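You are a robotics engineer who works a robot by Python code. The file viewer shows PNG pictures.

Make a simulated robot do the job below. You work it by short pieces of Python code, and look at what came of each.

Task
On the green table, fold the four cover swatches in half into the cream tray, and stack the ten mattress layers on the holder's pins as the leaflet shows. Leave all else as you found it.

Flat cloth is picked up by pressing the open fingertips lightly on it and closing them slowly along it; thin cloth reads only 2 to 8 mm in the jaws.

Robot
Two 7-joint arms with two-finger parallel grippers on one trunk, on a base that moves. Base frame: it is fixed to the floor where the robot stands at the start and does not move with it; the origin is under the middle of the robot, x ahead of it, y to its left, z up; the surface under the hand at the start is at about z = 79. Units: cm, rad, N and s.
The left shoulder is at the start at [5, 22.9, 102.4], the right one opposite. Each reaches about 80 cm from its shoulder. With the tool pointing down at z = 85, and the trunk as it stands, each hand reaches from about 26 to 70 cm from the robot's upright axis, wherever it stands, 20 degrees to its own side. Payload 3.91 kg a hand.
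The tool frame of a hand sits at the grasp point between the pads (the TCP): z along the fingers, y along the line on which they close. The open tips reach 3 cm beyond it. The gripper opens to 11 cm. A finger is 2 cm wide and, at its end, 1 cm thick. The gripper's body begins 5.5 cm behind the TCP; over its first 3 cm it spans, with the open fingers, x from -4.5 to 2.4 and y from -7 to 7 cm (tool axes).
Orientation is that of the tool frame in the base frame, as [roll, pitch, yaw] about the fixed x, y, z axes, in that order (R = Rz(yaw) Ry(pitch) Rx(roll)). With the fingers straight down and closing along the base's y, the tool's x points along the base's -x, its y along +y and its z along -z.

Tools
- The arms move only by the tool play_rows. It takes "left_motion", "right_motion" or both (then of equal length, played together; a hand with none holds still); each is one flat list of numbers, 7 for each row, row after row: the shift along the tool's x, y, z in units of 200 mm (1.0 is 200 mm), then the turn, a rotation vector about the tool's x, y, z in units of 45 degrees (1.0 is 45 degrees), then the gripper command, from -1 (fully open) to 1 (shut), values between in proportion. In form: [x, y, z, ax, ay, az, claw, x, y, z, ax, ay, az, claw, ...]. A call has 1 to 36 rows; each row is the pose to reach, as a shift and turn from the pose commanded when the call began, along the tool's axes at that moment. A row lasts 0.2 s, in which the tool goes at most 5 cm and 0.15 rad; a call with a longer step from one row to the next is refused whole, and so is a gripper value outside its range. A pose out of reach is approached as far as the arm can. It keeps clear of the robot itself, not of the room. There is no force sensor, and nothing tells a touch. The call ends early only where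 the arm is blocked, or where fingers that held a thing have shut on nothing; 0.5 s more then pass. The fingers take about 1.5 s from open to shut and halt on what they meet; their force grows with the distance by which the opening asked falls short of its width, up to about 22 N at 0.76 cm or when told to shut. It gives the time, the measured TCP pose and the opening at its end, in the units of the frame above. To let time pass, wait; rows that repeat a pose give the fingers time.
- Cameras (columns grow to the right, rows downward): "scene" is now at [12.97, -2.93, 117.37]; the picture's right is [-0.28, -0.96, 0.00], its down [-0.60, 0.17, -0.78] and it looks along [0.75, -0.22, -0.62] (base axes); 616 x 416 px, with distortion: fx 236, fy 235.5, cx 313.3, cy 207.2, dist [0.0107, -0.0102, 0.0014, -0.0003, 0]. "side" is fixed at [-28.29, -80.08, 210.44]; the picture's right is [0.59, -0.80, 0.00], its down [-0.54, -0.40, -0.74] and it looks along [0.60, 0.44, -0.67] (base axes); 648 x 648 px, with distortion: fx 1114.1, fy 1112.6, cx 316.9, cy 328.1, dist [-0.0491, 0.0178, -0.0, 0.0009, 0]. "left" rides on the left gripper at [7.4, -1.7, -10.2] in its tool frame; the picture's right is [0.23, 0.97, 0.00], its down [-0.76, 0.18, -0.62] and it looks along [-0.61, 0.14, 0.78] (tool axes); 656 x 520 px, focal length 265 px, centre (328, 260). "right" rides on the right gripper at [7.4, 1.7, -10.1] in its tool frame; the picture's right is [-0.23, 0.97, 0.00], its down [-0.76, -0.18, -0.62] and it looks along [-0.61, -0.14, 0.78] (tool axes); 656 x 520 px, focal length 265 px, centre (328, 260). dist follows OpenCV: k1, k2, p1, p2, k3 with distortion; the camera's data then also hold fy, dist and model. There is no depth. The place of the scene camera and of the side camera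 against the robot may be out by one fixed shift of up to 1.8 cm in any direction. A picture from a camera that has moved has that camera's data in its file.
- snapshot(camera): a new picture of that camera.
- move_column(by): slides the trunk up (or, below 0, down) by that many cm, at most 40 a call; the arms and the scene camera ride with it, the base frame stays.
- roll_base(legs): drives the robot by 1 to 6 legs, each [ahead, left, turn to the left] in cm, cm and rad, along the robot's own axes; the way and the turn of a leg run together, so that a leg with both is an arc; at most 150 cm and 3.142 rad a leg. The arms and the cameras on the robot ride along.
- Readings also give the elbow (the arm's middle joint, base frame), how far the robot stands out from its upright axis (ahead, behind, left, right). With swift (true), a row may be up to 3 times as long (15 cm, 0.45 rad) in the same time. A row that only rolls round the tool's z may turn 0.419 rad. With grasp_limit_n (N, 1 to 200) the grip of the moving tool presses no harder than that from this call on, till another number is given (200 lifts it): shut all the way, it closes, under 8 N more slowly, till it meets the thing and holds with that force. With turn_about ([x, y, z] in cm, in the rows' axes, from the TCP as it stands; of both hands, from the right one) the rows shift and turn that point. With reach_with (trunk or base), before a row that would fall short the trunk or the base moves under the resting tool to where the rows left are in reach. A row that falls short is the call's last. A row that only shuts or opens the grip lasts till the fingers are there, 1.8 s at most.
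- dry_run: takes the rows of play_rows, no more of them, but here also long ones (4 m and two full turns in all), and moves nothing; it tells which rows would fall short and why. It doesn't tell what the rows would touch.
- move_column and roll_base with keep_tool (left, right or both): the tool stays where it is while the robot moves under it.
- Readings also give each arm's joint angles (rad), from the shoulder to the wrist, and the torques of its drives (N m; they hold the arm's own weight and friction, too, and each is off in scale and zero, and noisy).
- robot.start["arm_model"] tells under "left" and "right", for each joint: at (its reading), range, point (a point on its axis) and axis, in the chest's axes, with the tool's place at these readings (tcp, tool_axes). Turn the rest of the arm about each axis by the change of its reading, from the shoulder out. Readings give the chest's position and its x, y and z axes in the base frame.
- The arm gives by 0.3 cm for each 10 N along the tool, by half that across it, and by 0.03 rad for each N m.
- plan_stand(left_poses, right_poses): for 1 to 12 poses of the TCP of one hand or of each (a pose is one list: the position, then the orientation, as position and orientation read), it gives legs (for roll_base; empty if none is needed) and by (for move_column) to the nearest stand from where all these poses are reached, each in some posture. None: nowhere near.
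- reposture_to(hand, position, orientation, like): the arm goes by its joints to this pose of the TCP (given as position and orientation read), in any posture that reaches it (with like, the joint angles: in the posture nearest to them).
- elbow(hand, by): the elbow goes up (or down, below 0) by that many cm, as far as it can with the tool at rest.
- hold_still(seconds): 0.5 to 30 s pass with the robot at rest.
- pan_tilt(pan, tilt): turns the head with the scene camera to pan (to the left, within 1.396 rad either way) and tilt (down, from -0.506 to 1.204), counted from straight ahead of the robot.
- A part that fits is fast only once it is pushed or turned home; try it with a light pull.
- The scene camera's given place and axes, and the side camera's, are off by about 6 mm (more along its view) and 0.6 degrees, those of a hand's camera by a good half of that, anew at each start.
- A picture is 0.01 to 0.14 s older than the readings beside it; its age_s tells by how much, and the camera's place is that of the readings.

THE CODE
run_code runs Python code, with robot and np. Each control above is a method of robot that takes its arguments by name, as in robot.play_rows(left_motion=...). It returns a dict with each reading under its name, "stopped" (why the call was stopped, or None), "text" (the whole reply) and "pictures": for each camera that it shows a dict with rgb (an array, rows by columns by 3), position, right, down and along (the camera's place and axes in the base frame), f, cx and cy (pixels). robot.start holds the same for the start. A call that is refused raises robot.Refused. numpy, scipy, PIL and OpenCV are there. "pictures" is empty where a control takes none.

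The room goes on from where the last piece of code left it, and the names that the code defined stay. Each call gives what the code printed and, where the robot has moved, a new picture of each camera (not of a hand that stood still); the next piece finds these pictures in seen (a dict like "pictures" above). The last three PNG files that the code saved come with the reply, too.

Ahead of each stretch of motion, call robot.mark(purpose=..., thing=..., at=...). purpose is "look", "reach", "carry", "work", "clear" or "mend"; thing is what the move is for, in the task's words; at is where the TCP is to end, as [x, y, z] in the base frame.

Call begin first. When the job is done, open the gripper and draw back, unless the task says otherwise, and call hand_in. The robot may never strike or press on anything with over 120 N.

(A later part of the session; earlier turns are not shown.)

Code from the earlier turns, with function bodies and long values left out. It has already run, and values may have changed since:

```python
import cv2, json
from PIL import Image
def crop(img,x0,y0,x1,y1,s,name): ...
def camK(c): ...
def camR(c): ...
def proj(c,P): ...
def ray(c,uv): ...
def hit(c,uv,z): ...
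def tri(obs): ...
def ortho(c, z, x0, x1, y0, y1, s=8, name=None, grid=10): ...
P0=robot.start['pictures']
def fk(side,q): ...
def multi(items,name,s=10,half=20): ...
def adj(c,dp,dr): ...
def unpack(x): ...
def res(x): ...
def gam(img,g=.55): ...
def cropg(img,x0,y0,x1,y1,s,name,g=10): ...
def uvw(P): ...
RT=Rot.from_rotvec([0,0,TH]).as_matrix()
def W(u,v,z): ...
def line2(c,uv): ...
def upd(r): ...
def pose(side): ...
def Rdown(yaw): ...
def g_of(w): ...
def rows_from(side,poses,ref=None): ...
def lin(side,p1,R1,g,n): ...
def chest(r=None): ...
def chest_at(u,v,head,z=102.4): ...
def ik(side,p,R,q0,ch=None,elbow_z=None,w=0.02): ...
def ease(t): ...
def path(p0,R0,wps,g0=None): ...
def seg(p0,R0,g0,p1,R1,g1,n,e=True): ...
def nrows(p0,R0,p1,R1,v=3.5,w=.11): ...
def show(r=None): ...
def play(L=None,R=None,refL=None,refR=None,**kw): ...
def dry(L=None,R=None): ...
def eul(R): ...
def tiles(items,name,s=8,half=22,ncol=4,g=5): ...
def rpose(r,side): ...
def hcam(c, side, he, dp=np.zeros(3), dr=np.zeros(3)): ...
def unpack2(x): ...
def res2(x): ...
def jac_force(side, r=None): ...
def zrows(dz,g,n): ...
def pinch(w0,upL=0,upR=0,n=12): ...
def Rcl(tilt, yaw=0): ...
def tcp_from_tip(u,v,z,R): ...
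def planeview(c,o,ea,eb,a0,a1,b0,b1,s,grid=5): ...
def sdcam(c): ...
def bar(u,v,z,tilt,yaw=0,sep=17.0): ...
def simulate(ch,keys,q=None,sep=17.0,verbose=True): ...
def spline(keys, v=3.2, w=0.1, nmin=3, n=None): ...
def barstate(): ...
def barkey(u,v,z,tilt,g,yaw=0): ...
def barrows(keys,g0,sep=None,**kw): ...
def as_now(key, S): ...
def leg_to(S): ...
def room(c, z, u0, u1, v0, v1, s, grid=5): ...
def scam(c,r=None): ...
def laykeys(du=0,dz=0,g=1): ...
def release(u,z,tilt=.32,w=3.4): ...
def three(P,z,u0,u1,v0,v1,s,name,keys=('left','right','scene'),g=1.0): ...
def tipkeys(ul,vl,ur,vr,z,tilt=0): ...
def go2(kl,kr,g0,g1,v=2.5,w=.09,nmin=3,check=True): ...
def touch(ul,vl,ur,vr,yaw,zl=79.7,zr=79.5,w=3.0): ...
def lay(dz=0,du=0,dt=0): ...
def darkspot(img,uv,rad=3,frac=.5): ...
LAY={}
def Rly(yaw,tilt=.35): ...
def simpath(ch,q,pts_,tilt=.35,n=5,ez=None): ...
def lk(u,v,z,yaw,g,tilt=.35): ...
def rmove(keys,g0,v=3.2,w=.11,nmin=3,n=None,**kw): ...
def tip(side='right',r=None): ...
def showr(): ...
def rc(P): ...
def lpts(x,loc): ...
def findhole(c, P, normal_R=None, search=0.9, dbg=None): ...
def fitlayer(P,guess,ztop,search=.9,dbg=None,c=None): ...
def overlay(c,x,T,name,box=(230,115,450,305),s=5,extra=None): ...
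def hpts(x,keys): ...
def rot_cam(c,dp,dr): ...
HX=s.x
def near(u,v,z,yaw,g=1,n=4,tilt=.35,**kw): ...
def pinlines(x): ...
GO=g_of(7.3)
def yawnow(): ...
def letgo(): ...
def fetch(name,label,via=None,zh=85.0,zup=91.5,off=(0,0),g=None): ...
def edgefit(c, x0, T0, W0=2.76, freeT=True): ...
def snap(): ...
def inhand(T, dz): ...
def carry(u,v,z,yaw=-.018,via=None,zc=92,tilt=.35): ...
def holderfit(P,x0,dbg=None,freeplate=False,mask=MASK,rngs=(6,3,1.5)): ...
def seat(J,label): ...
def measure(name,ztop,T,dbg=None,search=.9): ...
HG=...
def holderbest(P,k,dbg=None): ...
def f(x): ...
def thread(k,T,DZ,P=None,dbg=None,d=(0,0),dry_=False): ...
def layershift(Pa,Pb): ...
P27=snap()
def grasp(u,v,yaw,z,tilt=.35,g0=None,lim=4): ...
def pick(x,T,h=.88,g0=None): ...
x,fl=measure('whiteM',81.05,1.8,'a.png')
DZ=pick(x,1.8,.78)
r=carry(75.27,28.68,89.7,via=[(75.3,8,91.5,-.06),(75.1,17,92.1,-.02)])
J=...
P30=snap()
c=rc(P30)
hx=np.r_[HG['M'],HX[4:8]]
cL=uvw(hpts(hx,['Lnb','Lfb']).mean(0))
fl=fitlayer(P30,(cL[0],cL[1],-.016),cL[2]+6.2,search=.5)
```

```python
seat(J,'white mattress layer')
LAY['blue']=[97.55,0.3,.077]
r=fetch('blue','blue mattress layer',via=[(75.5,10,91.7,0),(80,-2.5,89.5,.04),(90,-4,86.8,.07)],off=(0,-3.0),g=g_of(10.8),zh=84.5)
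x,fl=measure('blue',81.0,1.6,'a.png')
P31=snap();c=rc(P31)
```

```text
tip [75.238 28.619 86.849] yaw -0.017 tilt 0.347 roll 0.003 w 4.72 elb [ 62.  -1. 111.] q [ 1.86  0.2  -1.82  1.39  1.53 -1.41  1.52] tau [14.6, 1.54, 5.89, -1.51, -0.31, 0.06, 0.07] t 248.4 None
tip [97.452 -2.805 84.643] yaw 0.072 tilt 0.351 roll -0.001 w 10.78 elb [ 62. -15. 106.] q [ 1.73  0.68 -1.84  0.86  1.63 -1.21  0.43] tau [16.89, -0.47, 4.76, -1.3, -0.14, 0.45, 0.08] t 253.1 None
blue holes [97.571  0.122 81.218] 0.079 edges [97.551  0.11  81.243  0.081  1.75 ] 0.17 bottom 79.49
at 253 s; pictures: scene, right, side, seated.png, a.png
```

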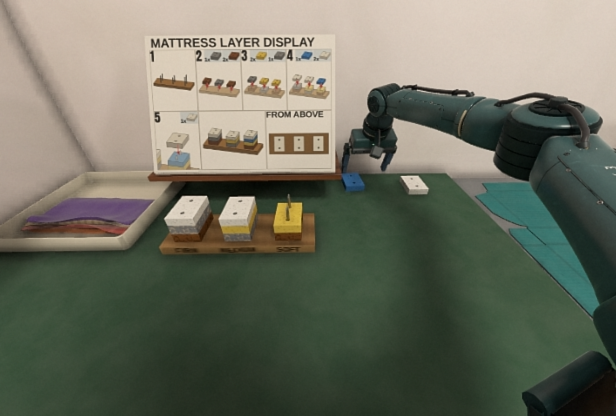

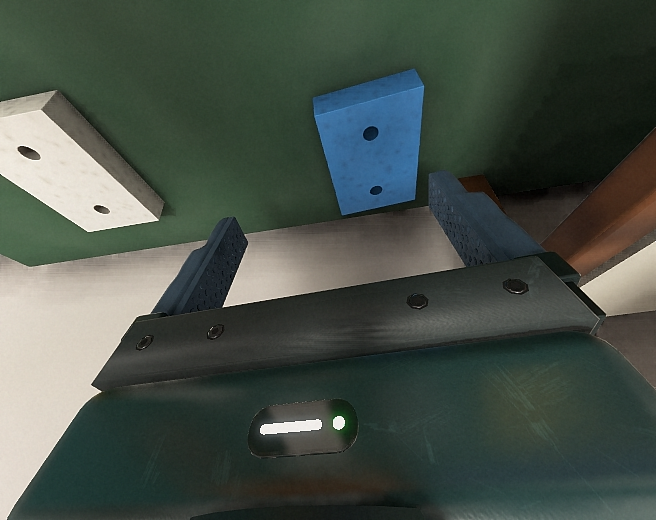

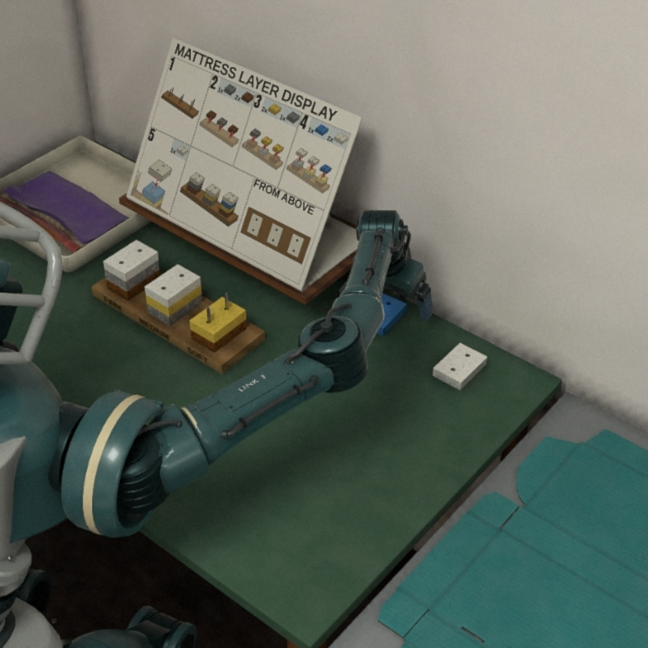

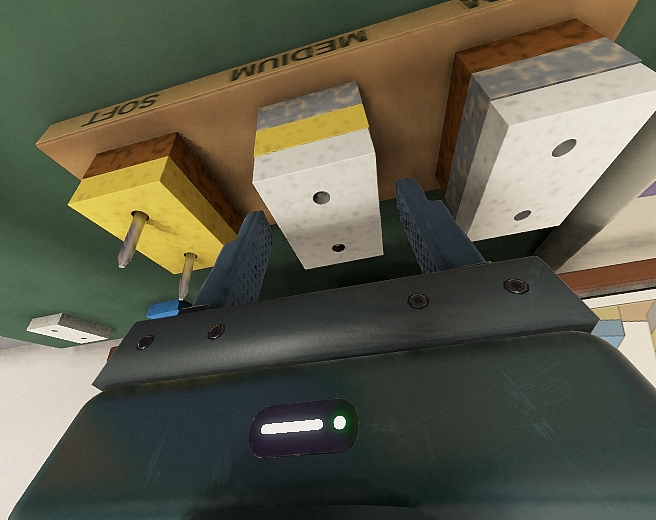

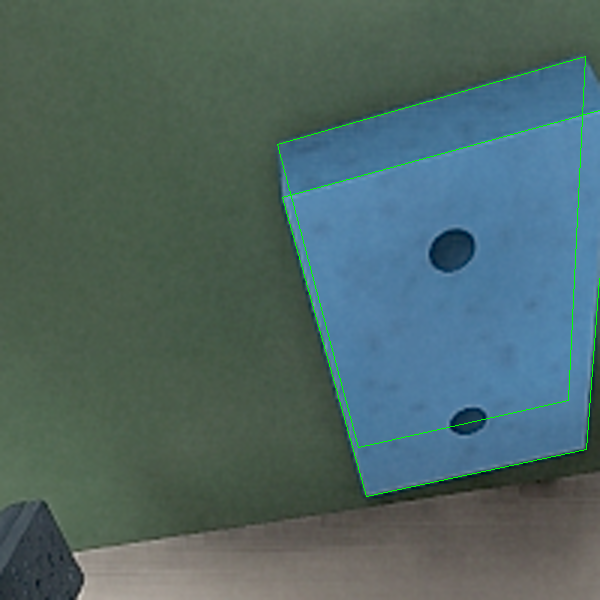

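```python
a=cv2.resize(gam(P31['right']['rgb'],.6)[110:340,490:656],None,fx=4,fy=4,interpolation=cv2.INTER_CUBIC)
cropg(gam(P31['right']['rgb'],.6),490,110,656,340,4,'a.png');cropg(gam(P27['right']['rgb'],.6),490,160,656,340,4,'b.png')
def edge_vz(obs):
    A=[];b=[]
    for c,uv in obs:
        cp=uvw(c['position']);d=RT.T@ray(c,uv)[0];n=np.array([d[2],-d[1]]);n/=np.linalg.norm(n);A.append(n);b.append(n@cp[1:])
    return np.linalg.lstsq(np.array(A),np.array(b),rcond=None)[0]
for z in (88.3,88.8): print(z,[uvw(hit(rc(P31),q,z)[0]) for q in ((545,243),(655,128))])
for z in (90,90.5): print(z,[uvw(hit(rc(P31),q,z)[0]) for q in ((585,272),(655,205))])
print(edge_vz([(rc(P31),(655,128)),(rc(P27),(655,233))]))
```

```text
88.3 [array([97.864,  7.075, 88.3  ]), array([91.995,  6.987, 88.3  ])]
88.8 [array([96.954,  6.352, 88.8  ]), array([91.541,  6.271, 88.8  ])]
90 [array([97.9  ,  7.942, 90.   ]), array([93.392,  7.013, 90.   ])]
90.5 [array([96.659,  6.868, 90.5  ]), array([92.628,  6.037, 90.5  ])]
[ 6.355 88.741]
at 253 s; pictures: a.png, b.png
```

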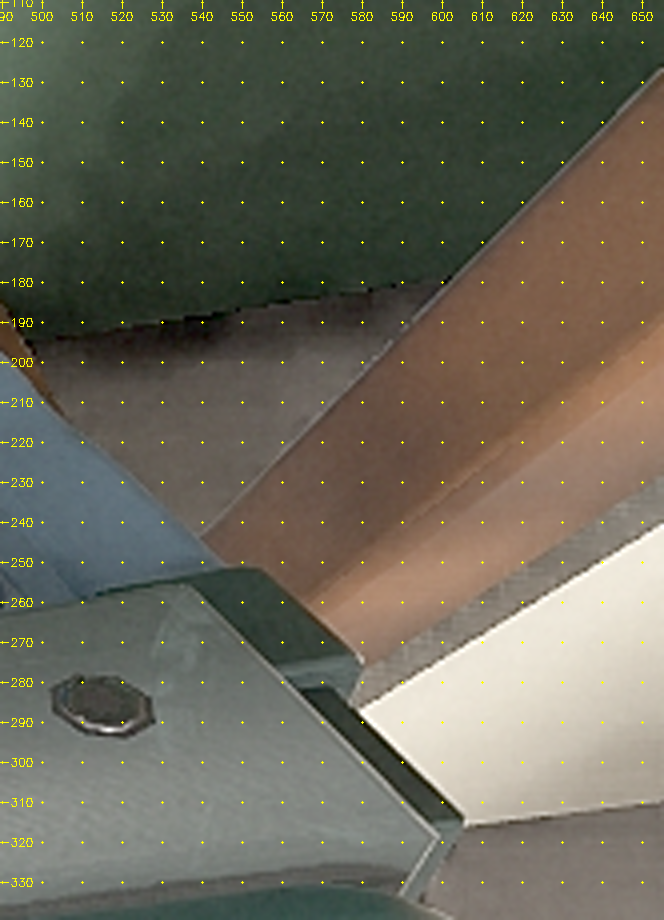

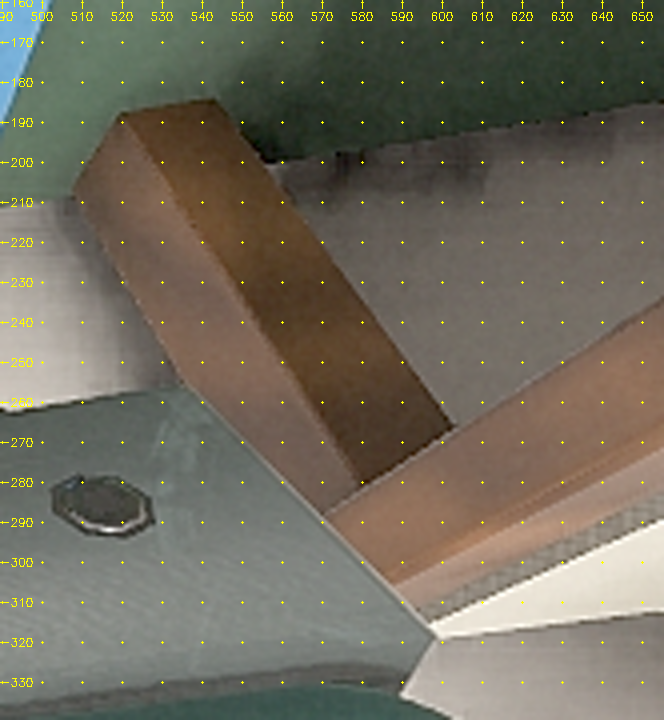

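```python
y=x[3];off=-2.0
u,v=x[0]-off*np.sin(y),x[1]+off*np.cos(y);g0=g_of(10.8)
p,R=pose('right')
pa=spline([(p,R,g0),lk(u,v,83.0,y,g0),lk(u,v,x[2]-1.8+.8,y,g0)],v=1.1,nmin=5)
r=play(None,pa);showr()
r=upd(robot.play_rows(right_motion=[0,0,0,0,0,0,1],grasp_limit_n=4));showr()
DZ=x[2]-tip()[2]
try: inhand(1.8,DZ)
except Exception as e: print(e)
```

```text
tip [97.682 -1.868 80.293] yaw 0.081 tilt 0.351 roll -0.001 w 10.78 elb [ 63. -15. 104.] q [ 1.64  0.66 -1.83  0.84  1.61 -1.13  0.44] tau [16.28, 0.03, 4.89, -0.83, -0.09, 0.38, 0.01] t 254.5 None
tip [97.686 -1.841 80.285] yaw 0.082 tilt 0.353 roll 0.001 w 4.99 elb [ 63. -15. 104.] q [ 1.64  0.66 -1.83  0.84  1.61 -1.13  0.44] tau [16.18, 0.41, 4.74, -1.21, -0.06, 0.28, 0.06] t 259.3 None
in hand [ 0.2  -0.09] free [ 0.1  -0.09  1.03] yaw 0.004 px [322.1 199.8 338.8 248.8]
at 259 s; pictures: scene, right, side
```

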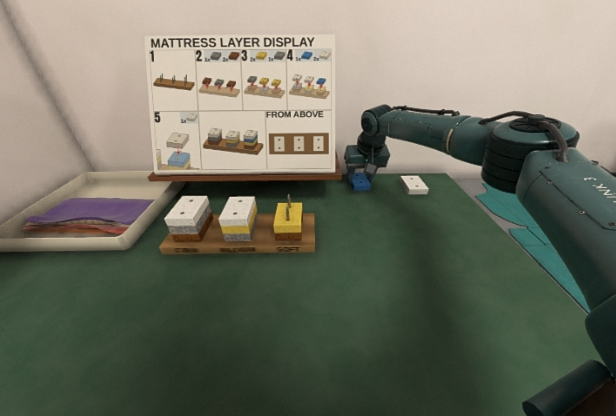

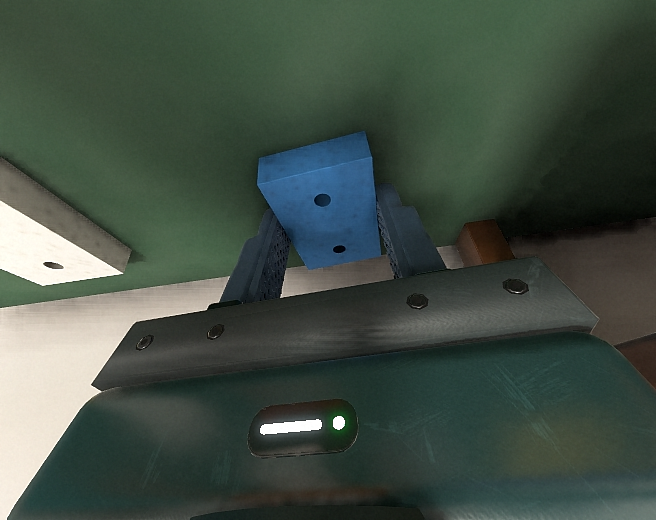

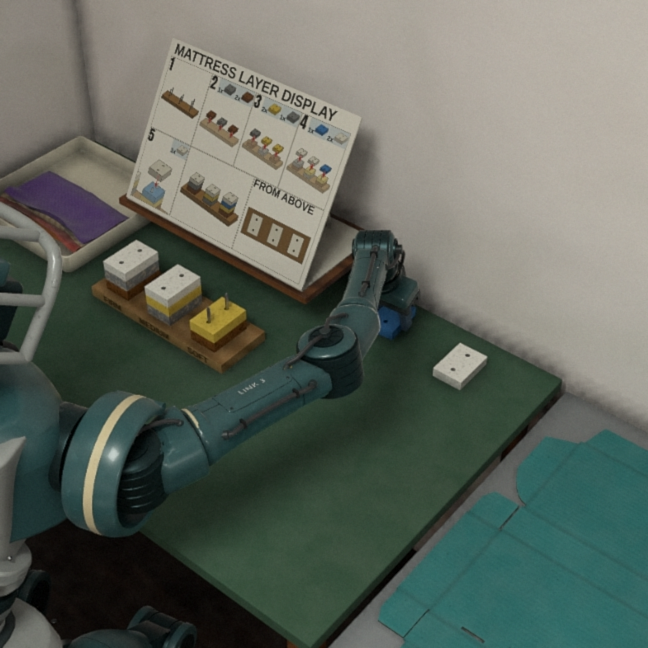

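```python
DZ=0.99
robot.mark(purpose='carry',thing='blue mattress layer to the right pins',at=[float(v) for v in W(73.9,18.2,89.5)])
r=carry(74.9,18.2,91.3,via=[(90,-3,86,.06),(80,-1.5,89.5,.03),(75.4,8,91.6,-.01)])
J=None
if not r['stopped']:
    J=thread('R',1.8,DZ,dbg='b.png')
```

```text
tip [74.922 18.206 91.248] yaw -0.013 tilt 0.346 roll -0.001 w 4.77 elb [ 62. -11. 113.] q [ 1.98  0.52 -1.81  1.7   1.57 -1.47  1.48] tau [13.28, -0.05, 6.3, -1.9, -0.24, 0.16, 0.11] t 262.8 None
in hand [ 0.144 -0.149] free [ 0.208 -0.159  0.938] dyaw 0.003 [322.5 199.8 339.  248.8]
target [74.837 18.209] yaw -0.020 z touch 89.96 seat 86.69
tip [74.826 18.163 88.586] yaw -0.020 tilt 0.354 roll -0.001 w 4.7 elb [ 62. -11. 113.] q [ 1.95  0.53 -1.86  1.73  1.53 -1.42  1.53] tau [13.45, 0.09, 6.72, -1.48, -0.23, 0.04, 0.05] t 264.8 None
shift [(0, 2, 0.97), (0, 1, 0.97)]
at 265 s; pictures: scene, right, side, b.png
```

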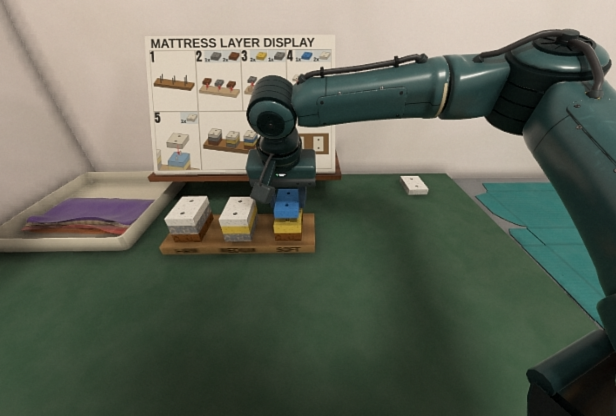

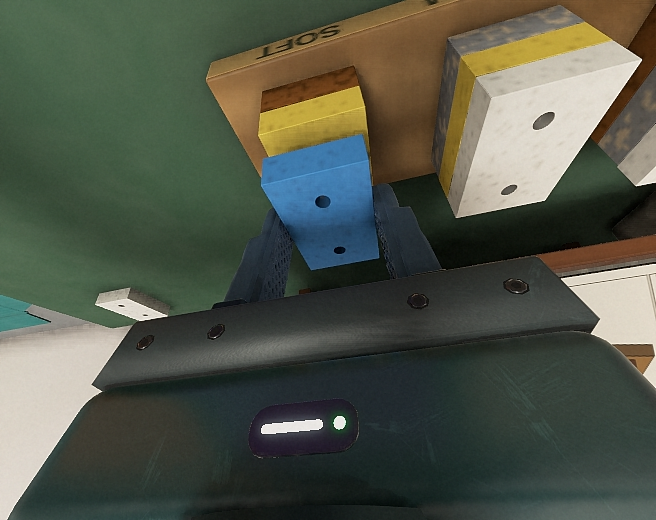

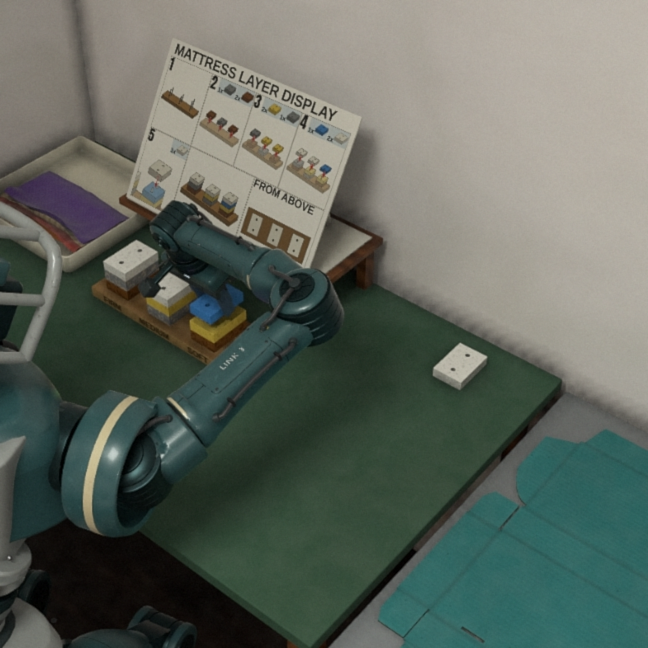

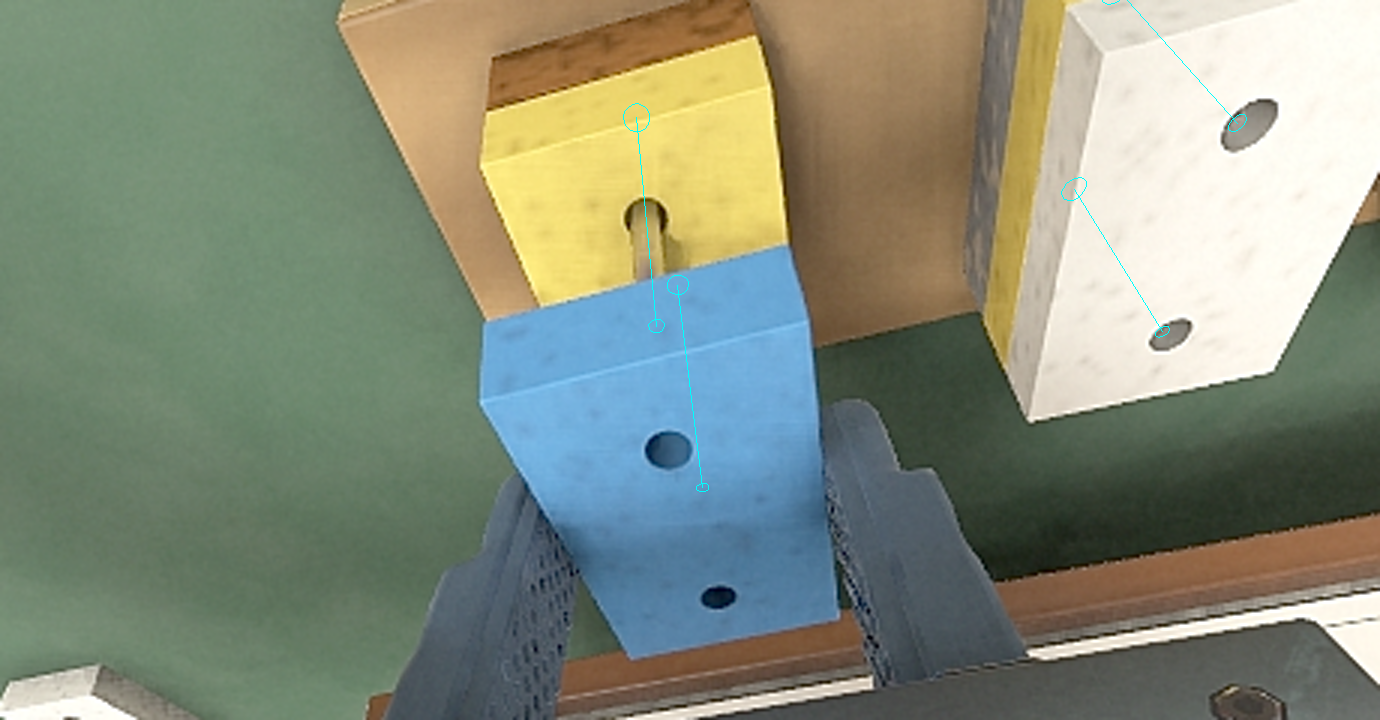

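```python
J['tg']=J['tg']+[.06,0];HG['R'][0]+=.06
seat(J,'blue mattress layer')
r=fetch('whiteF','white mattress layer',via=[(75.5,10,91.7,0),(85,-9,89,0)],zup=93.3)
x,fl=measure('whiteF',81.15,1.8,'a.png')
assert abs(x[4]-1.8)<.12
DZ=pick(x,1.8,.78)
robot.mark(purpose='carry',thing='white mattress layer to the right pins',at=[float(v) for v in W(73.9,18.2,91.3)])
r=carry(74.95,18.2,91.3,via=[(85,-9,87.8,0),(75.6,7,91.6,-.015)])
J=None
if not r['stopped']:
    J=thread('R',1.8,DZ,dbg='b.png')
```

```text
tip [74.833 18.175 86.758] yaw -0.020 tilt 0.346 roll -0.001 w 4.67 elb [ 62. -11. 112.] q [ 1.92  0.53 -1.87  1.74  1.5  -1.39  1.54] tau [13.64, 0.1, 6.86, -1.71, -0.28, 0.03, -0.01] t 265.9 None
tip [ 95.045 -17.978  85.031] yaw 0.001 tilt 0.349 roll -0.001 w 7.28 elb [ 58. -24. 106.] q [ 1.78  1.   -1.86  0.96  1.63 -1.21  0.29] tau [13.71, -1.64, 5.26, -0.77, -0.12, 0.3, 0.06] t 270.1 None
whiteF holes [ 94.903 -17.874  81.12 ] -0.008 edges [ 94.85  -17.868  81.176  -0.004   1.772] 0.13 bottom 79.40
tip [ 94.836 -17.859  80.153] yaw -0.010 tilt 0.351 roll 0.005 w 7.28 elb [ 58. -24. 105.] q [ 1.72  1.   -1.92  0.98  1.66 -1.09  0.32] tau [13.1, -1.45, 5.86, -0.85, -0.1, 0.41, 0.06] t 271.2 None
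tip [ 94.835 -17.829  80.163] yaw -0.010 tilt 0.351 roll 0.005 w 4.99 elb [ 58. -24. 105.] q [ 1.72  1.   -1.92  0.98  1.66 -1.09  0.32] tau [13.23, -1.44, 5.54, -1.24, -0.06, 0.26, -0.03] t 273.5 None
in hand [ 0.11 -0.11] free [ 0.09 -0.11  1.02] yaw 0.004 px [321.8 199.3 338.6 248.6]
tip [74.873 18.231 91.166] yaw -0.015 tilt 0.354 roll -0.005 w 4.74 elb [ 62. -11. 113.] q [ 1.99  0.52 -1.83  1.7   1.57 -1.46  1.49] tau [13.29, 0.12, 6.4, -1.83, -0.4, 0.2, 0.02] t 277.2 None
in hand [ 0.049 -0.137] free [ 0.036 -0.135  1.024] dyaw 0.003 [322.2 199.4 338.9 248.5]
target [74.992 18.196] yaw -0.020 z touch 89.94 seat 88.47
tip [75.003 18.204 88.588] yaw -0.022 tilt 0.346 roll 0.003 w 4.67 elb [ 62. -11. 112.] q [ 1.94  0.53 -1.84  1.72  1.53 -1.42  1.52] tau [14.11, -0.03, 6.43, -1.98, -0.3, 0.1, 0.09] t 279.2 None
shift [(0, 1, 0.97), (0, 0, 0.98)]
at 279 s; pictures: scene, side, seated.png, a.png, b.png
```

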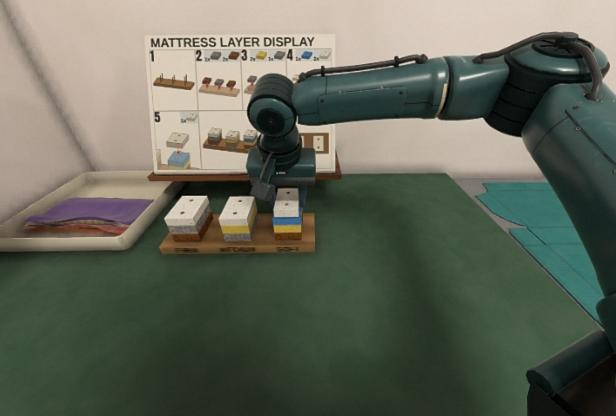

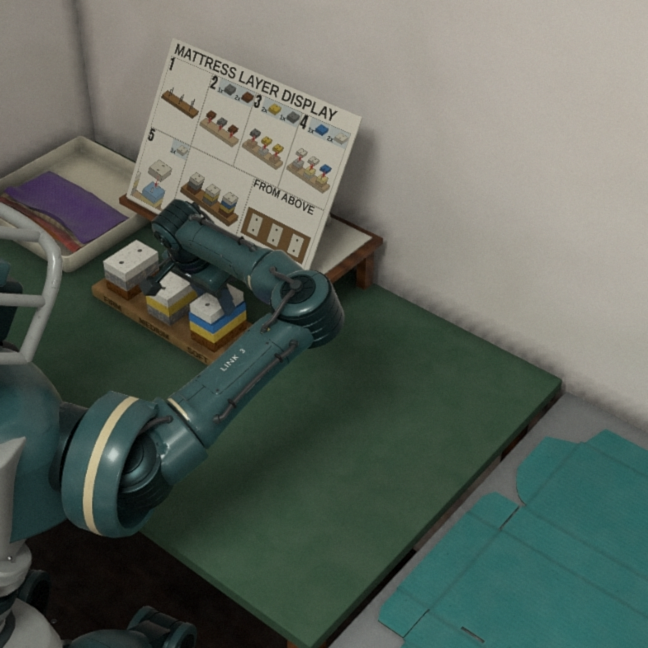

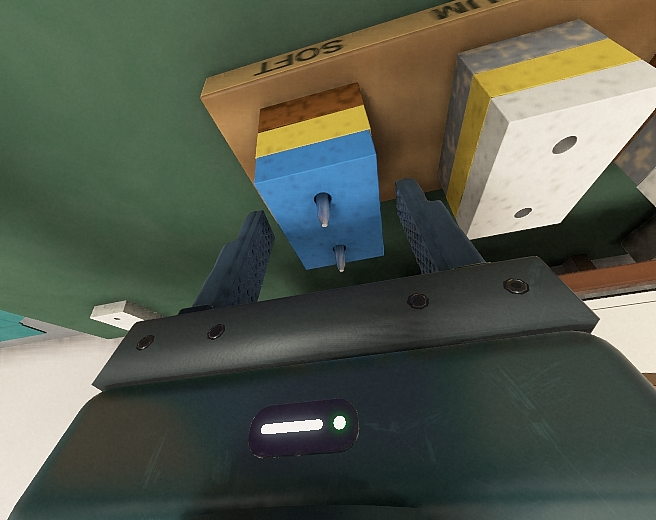

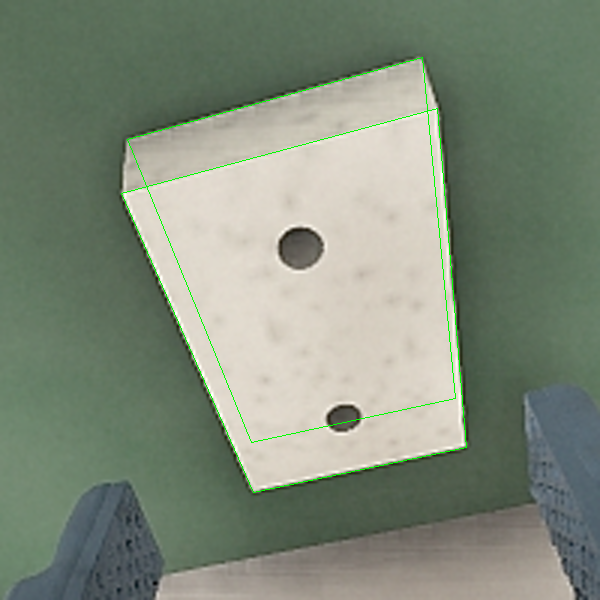

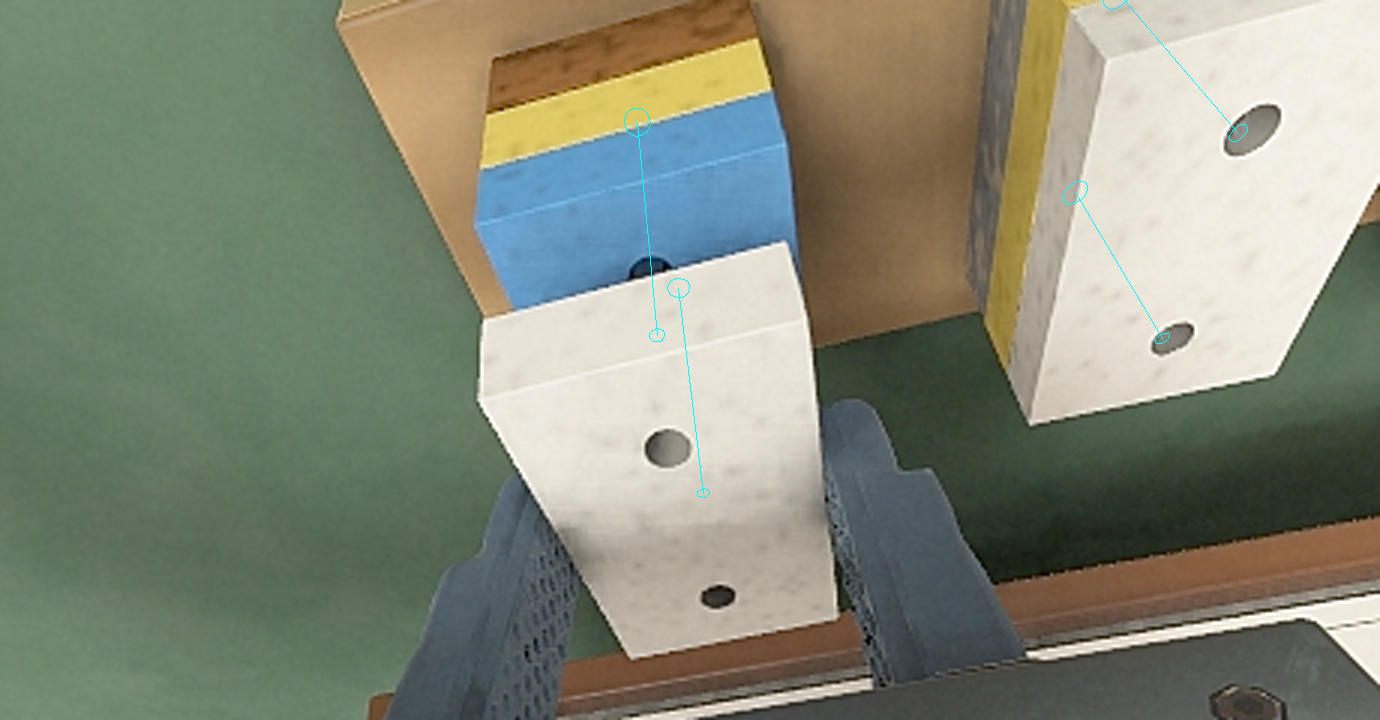

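```python
Pf=seat(J,'white mattress layer')
t=tip();y0=yawnow()
robot.mark(purpose='clear',thing='holder with the mattress layers',at=[float(v) for v in lk(62,5,96,0,0)[0]])
p,R=pose('right')
Rp=spline([(p,R,GO),lk(t[0]-.3,t[1],t[2]+4,y0,GO),lk(69,14,95,0,-1),lk(63,4,96,0,-1)],v=2.6)
pl,Rl=pose('left');Lp=seg(pl,Rl,g_of(3),pl,Rl,-1,len(Rp))
d=dry(Lp,Rp);print(d)
r=play(Lp,Rp);show()
```

```text
tip [75.006 18.178 88.496] yaw -0.022 tilt 0.354 roll 0.001 w 4.64 elb [ 62. -11. 112.] q [ 1.94  0.53 -1.84  1.73  1.52 -1.42  1.53] tau [13.6, 0.23, 5.99, -1.92, -0.3, 0.13, 0.03] t 279.8 None
every row is in reach
left [54.973 62.991 99.   ] [-3.138  0.002 -1.712] w 10.99 elb [ 25.21   65.444 114.21 ]
   q [ 2.267  0.965 -2.084  1.513  1.939 -1.67   1.618] tau [12.18 -4.96  4.78 -2.12 -0.13 -0.09  0.31]
right [62.006  3.979 98.84 ] [-3.138  0.35   3.103] w 10.98 elb [ 54.449 -25.783 113.18 ]
   q [ 2.224  1.03  -1.719  2.307  1.742 -1.66   1.56 ] tau [ 8.01 -3.32  4.61 -2.9  -0.19 -0.09  0.03]
t 282.8 chest [ 20.945  14.053 102.68 ] head 0.3220139544096666 out [55.0, 30.0, 54.0, 54.0] stopped None
at 283 s; pictures: scene, right, left, side, seated.png
```

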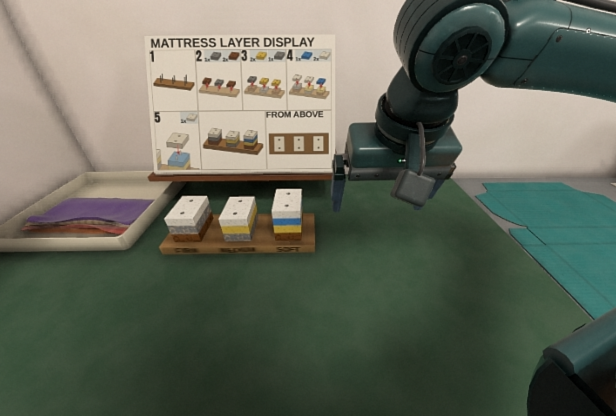

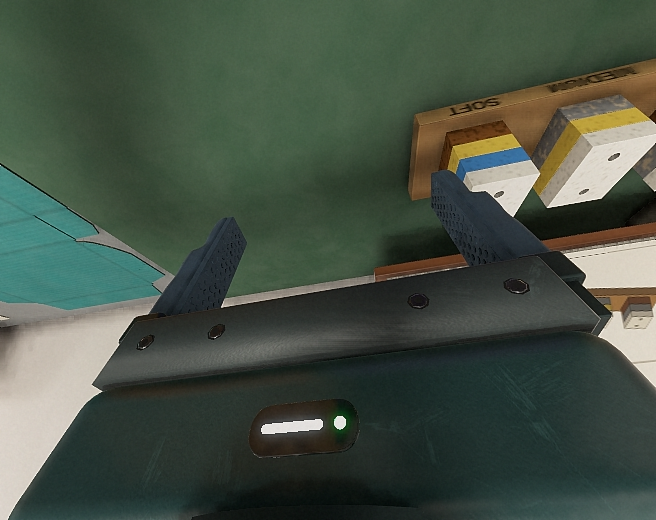

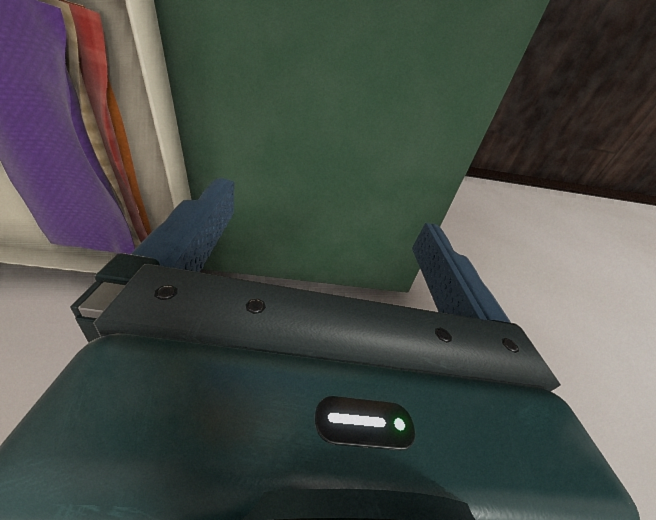

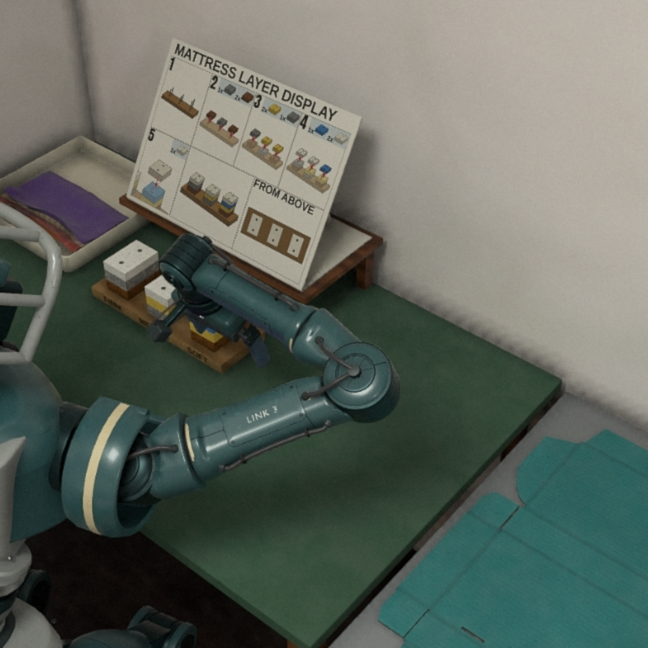

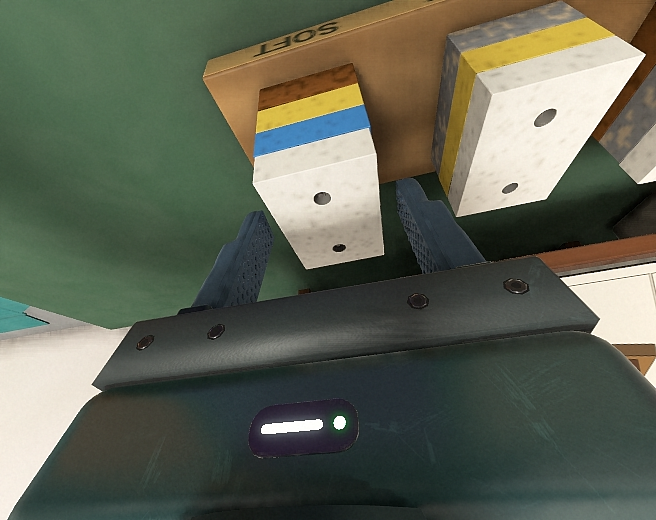

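```python
F=dict(seen)
crop(F['scene']['rgb'],0,100,345,265,4,'a.png')
a=P0['side']['rgb'];b=F['side']['rgb']
Image.fromarray(np.hstack([a,cv2.addWeighted(a,.5,b,.5,0)])).save('b.png')
for nme,(u,v,h) in {'leaflet':(176,50,14),'leaflet br':(300,285,12),'tray':(80,143,12),'holder':(258,335,8),'teal':(520,470,14)}.items():
    m=cv2.matchTemplate(b[v-h-8:v+h+9,u-h-8:u+h+9],a[v-h:v+h+1,u-h:u+h+1],cv2.TM_CCOEFF_NORMED);iy,ix=np.unravel_index(m.argmax(),m.shape);print(nme,ix-8,iy-8,round(float(m.max()),2))
```

```text
leaflet 0 0 1.0
leaflet br 0 0 1.0
tray 0 0 0.98
holder -8 0 0.21
teal 0 0 0.99
at 283 s; pictures: a.png, b.png
```

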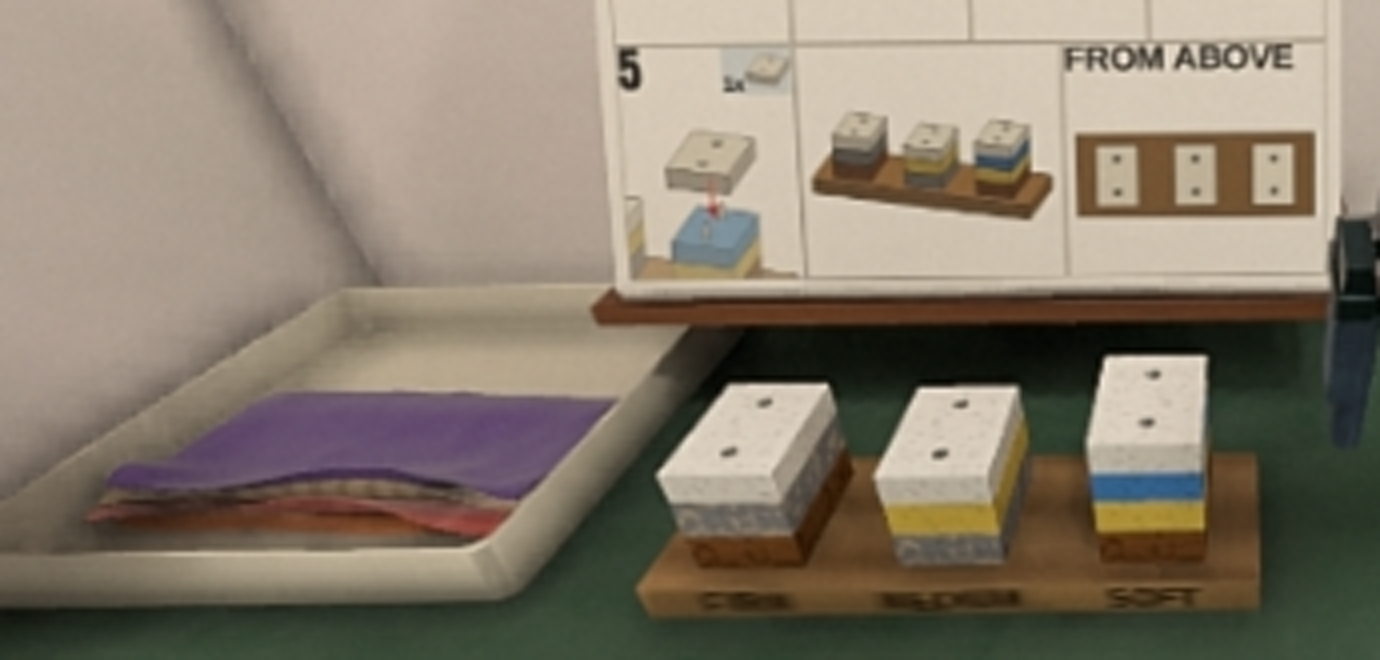

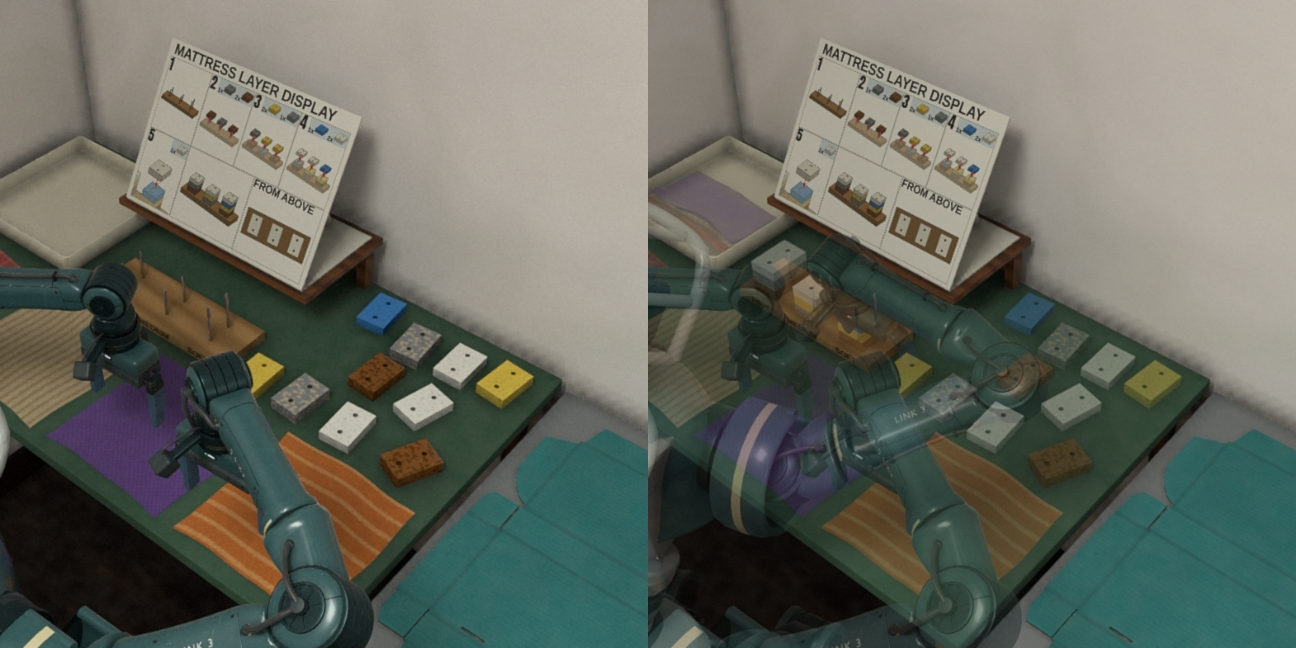

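```python
from PIL import Image
for cam in ["scene","side"]:
    r_=robot.snapshot(camera=cam)
    im_=Image.fromarray(np.asarray(r_["pictures"][cam]["rgb"]).astype(np.uint8))
    im_=im_.resize((im_.width*2,im_.height*2),Image.LANCZOS)
    im_.save(f"final_{cam}.png")
print(r_["text"][:2000])
```

```text
taken
at 283 s; pictures: final_scene.png, final_side.png
```

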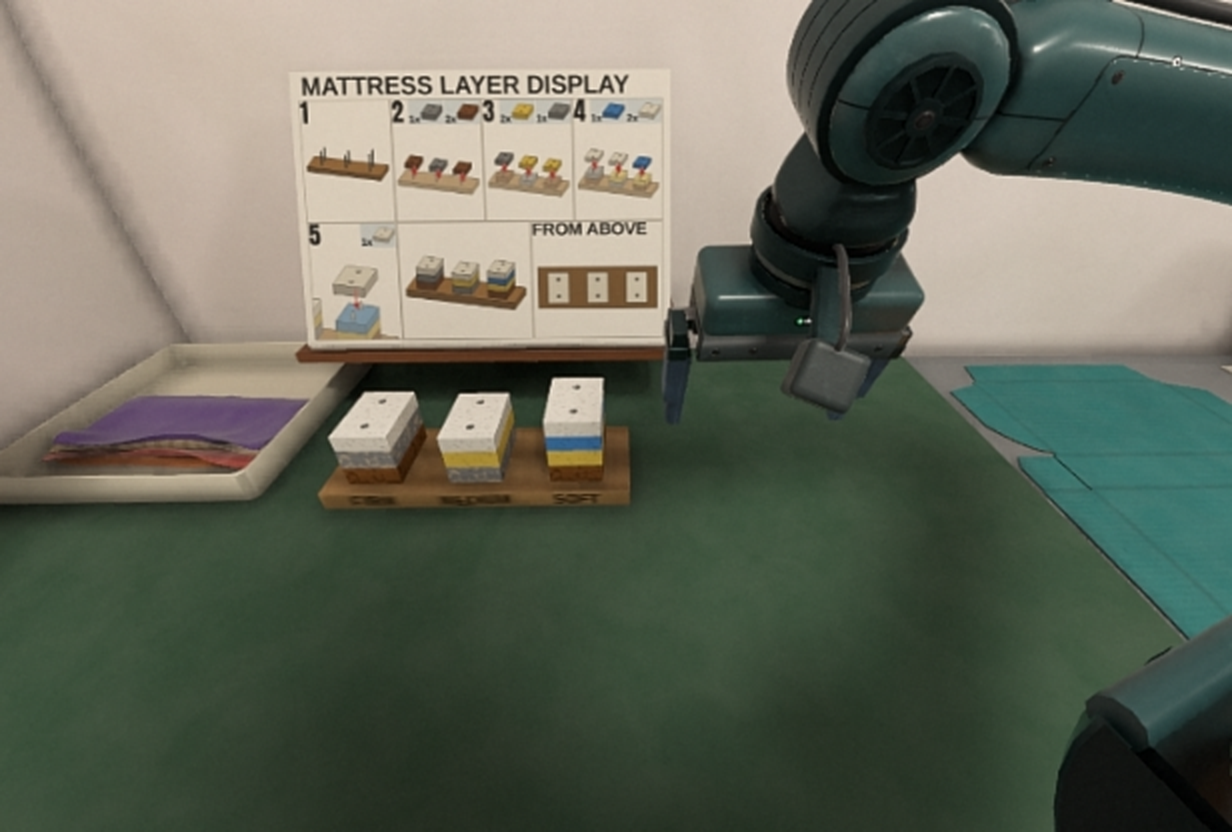

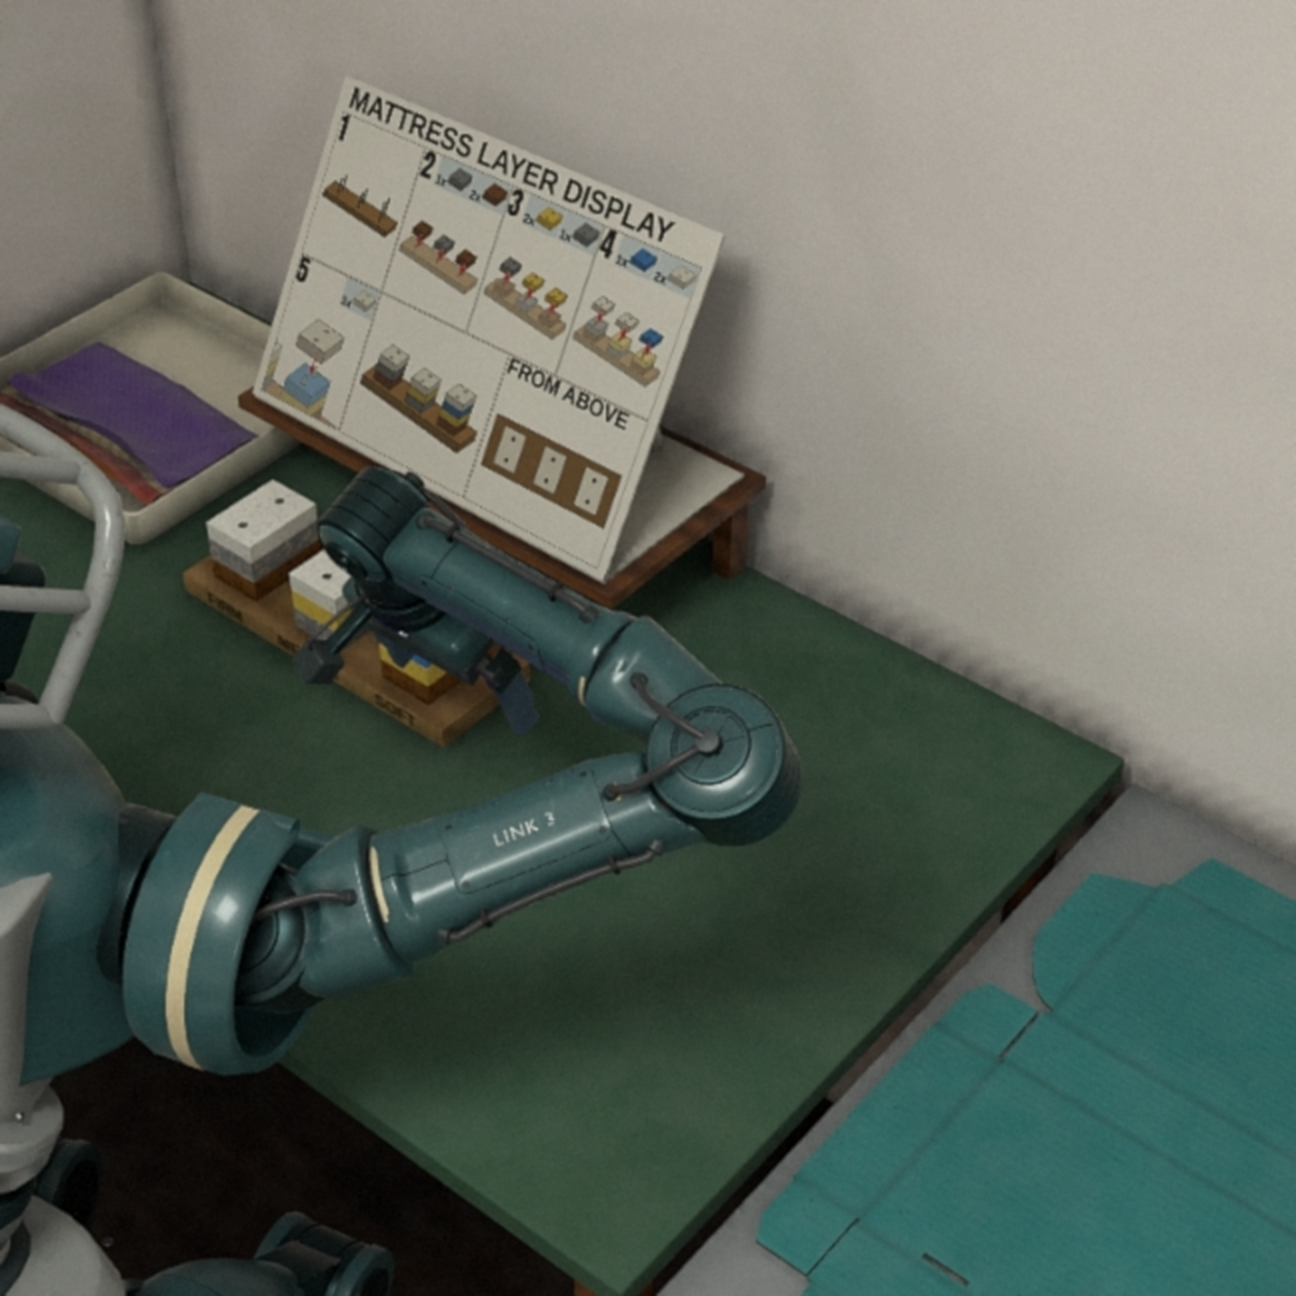

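Request:
hand_in()

```text
Handed in.
```

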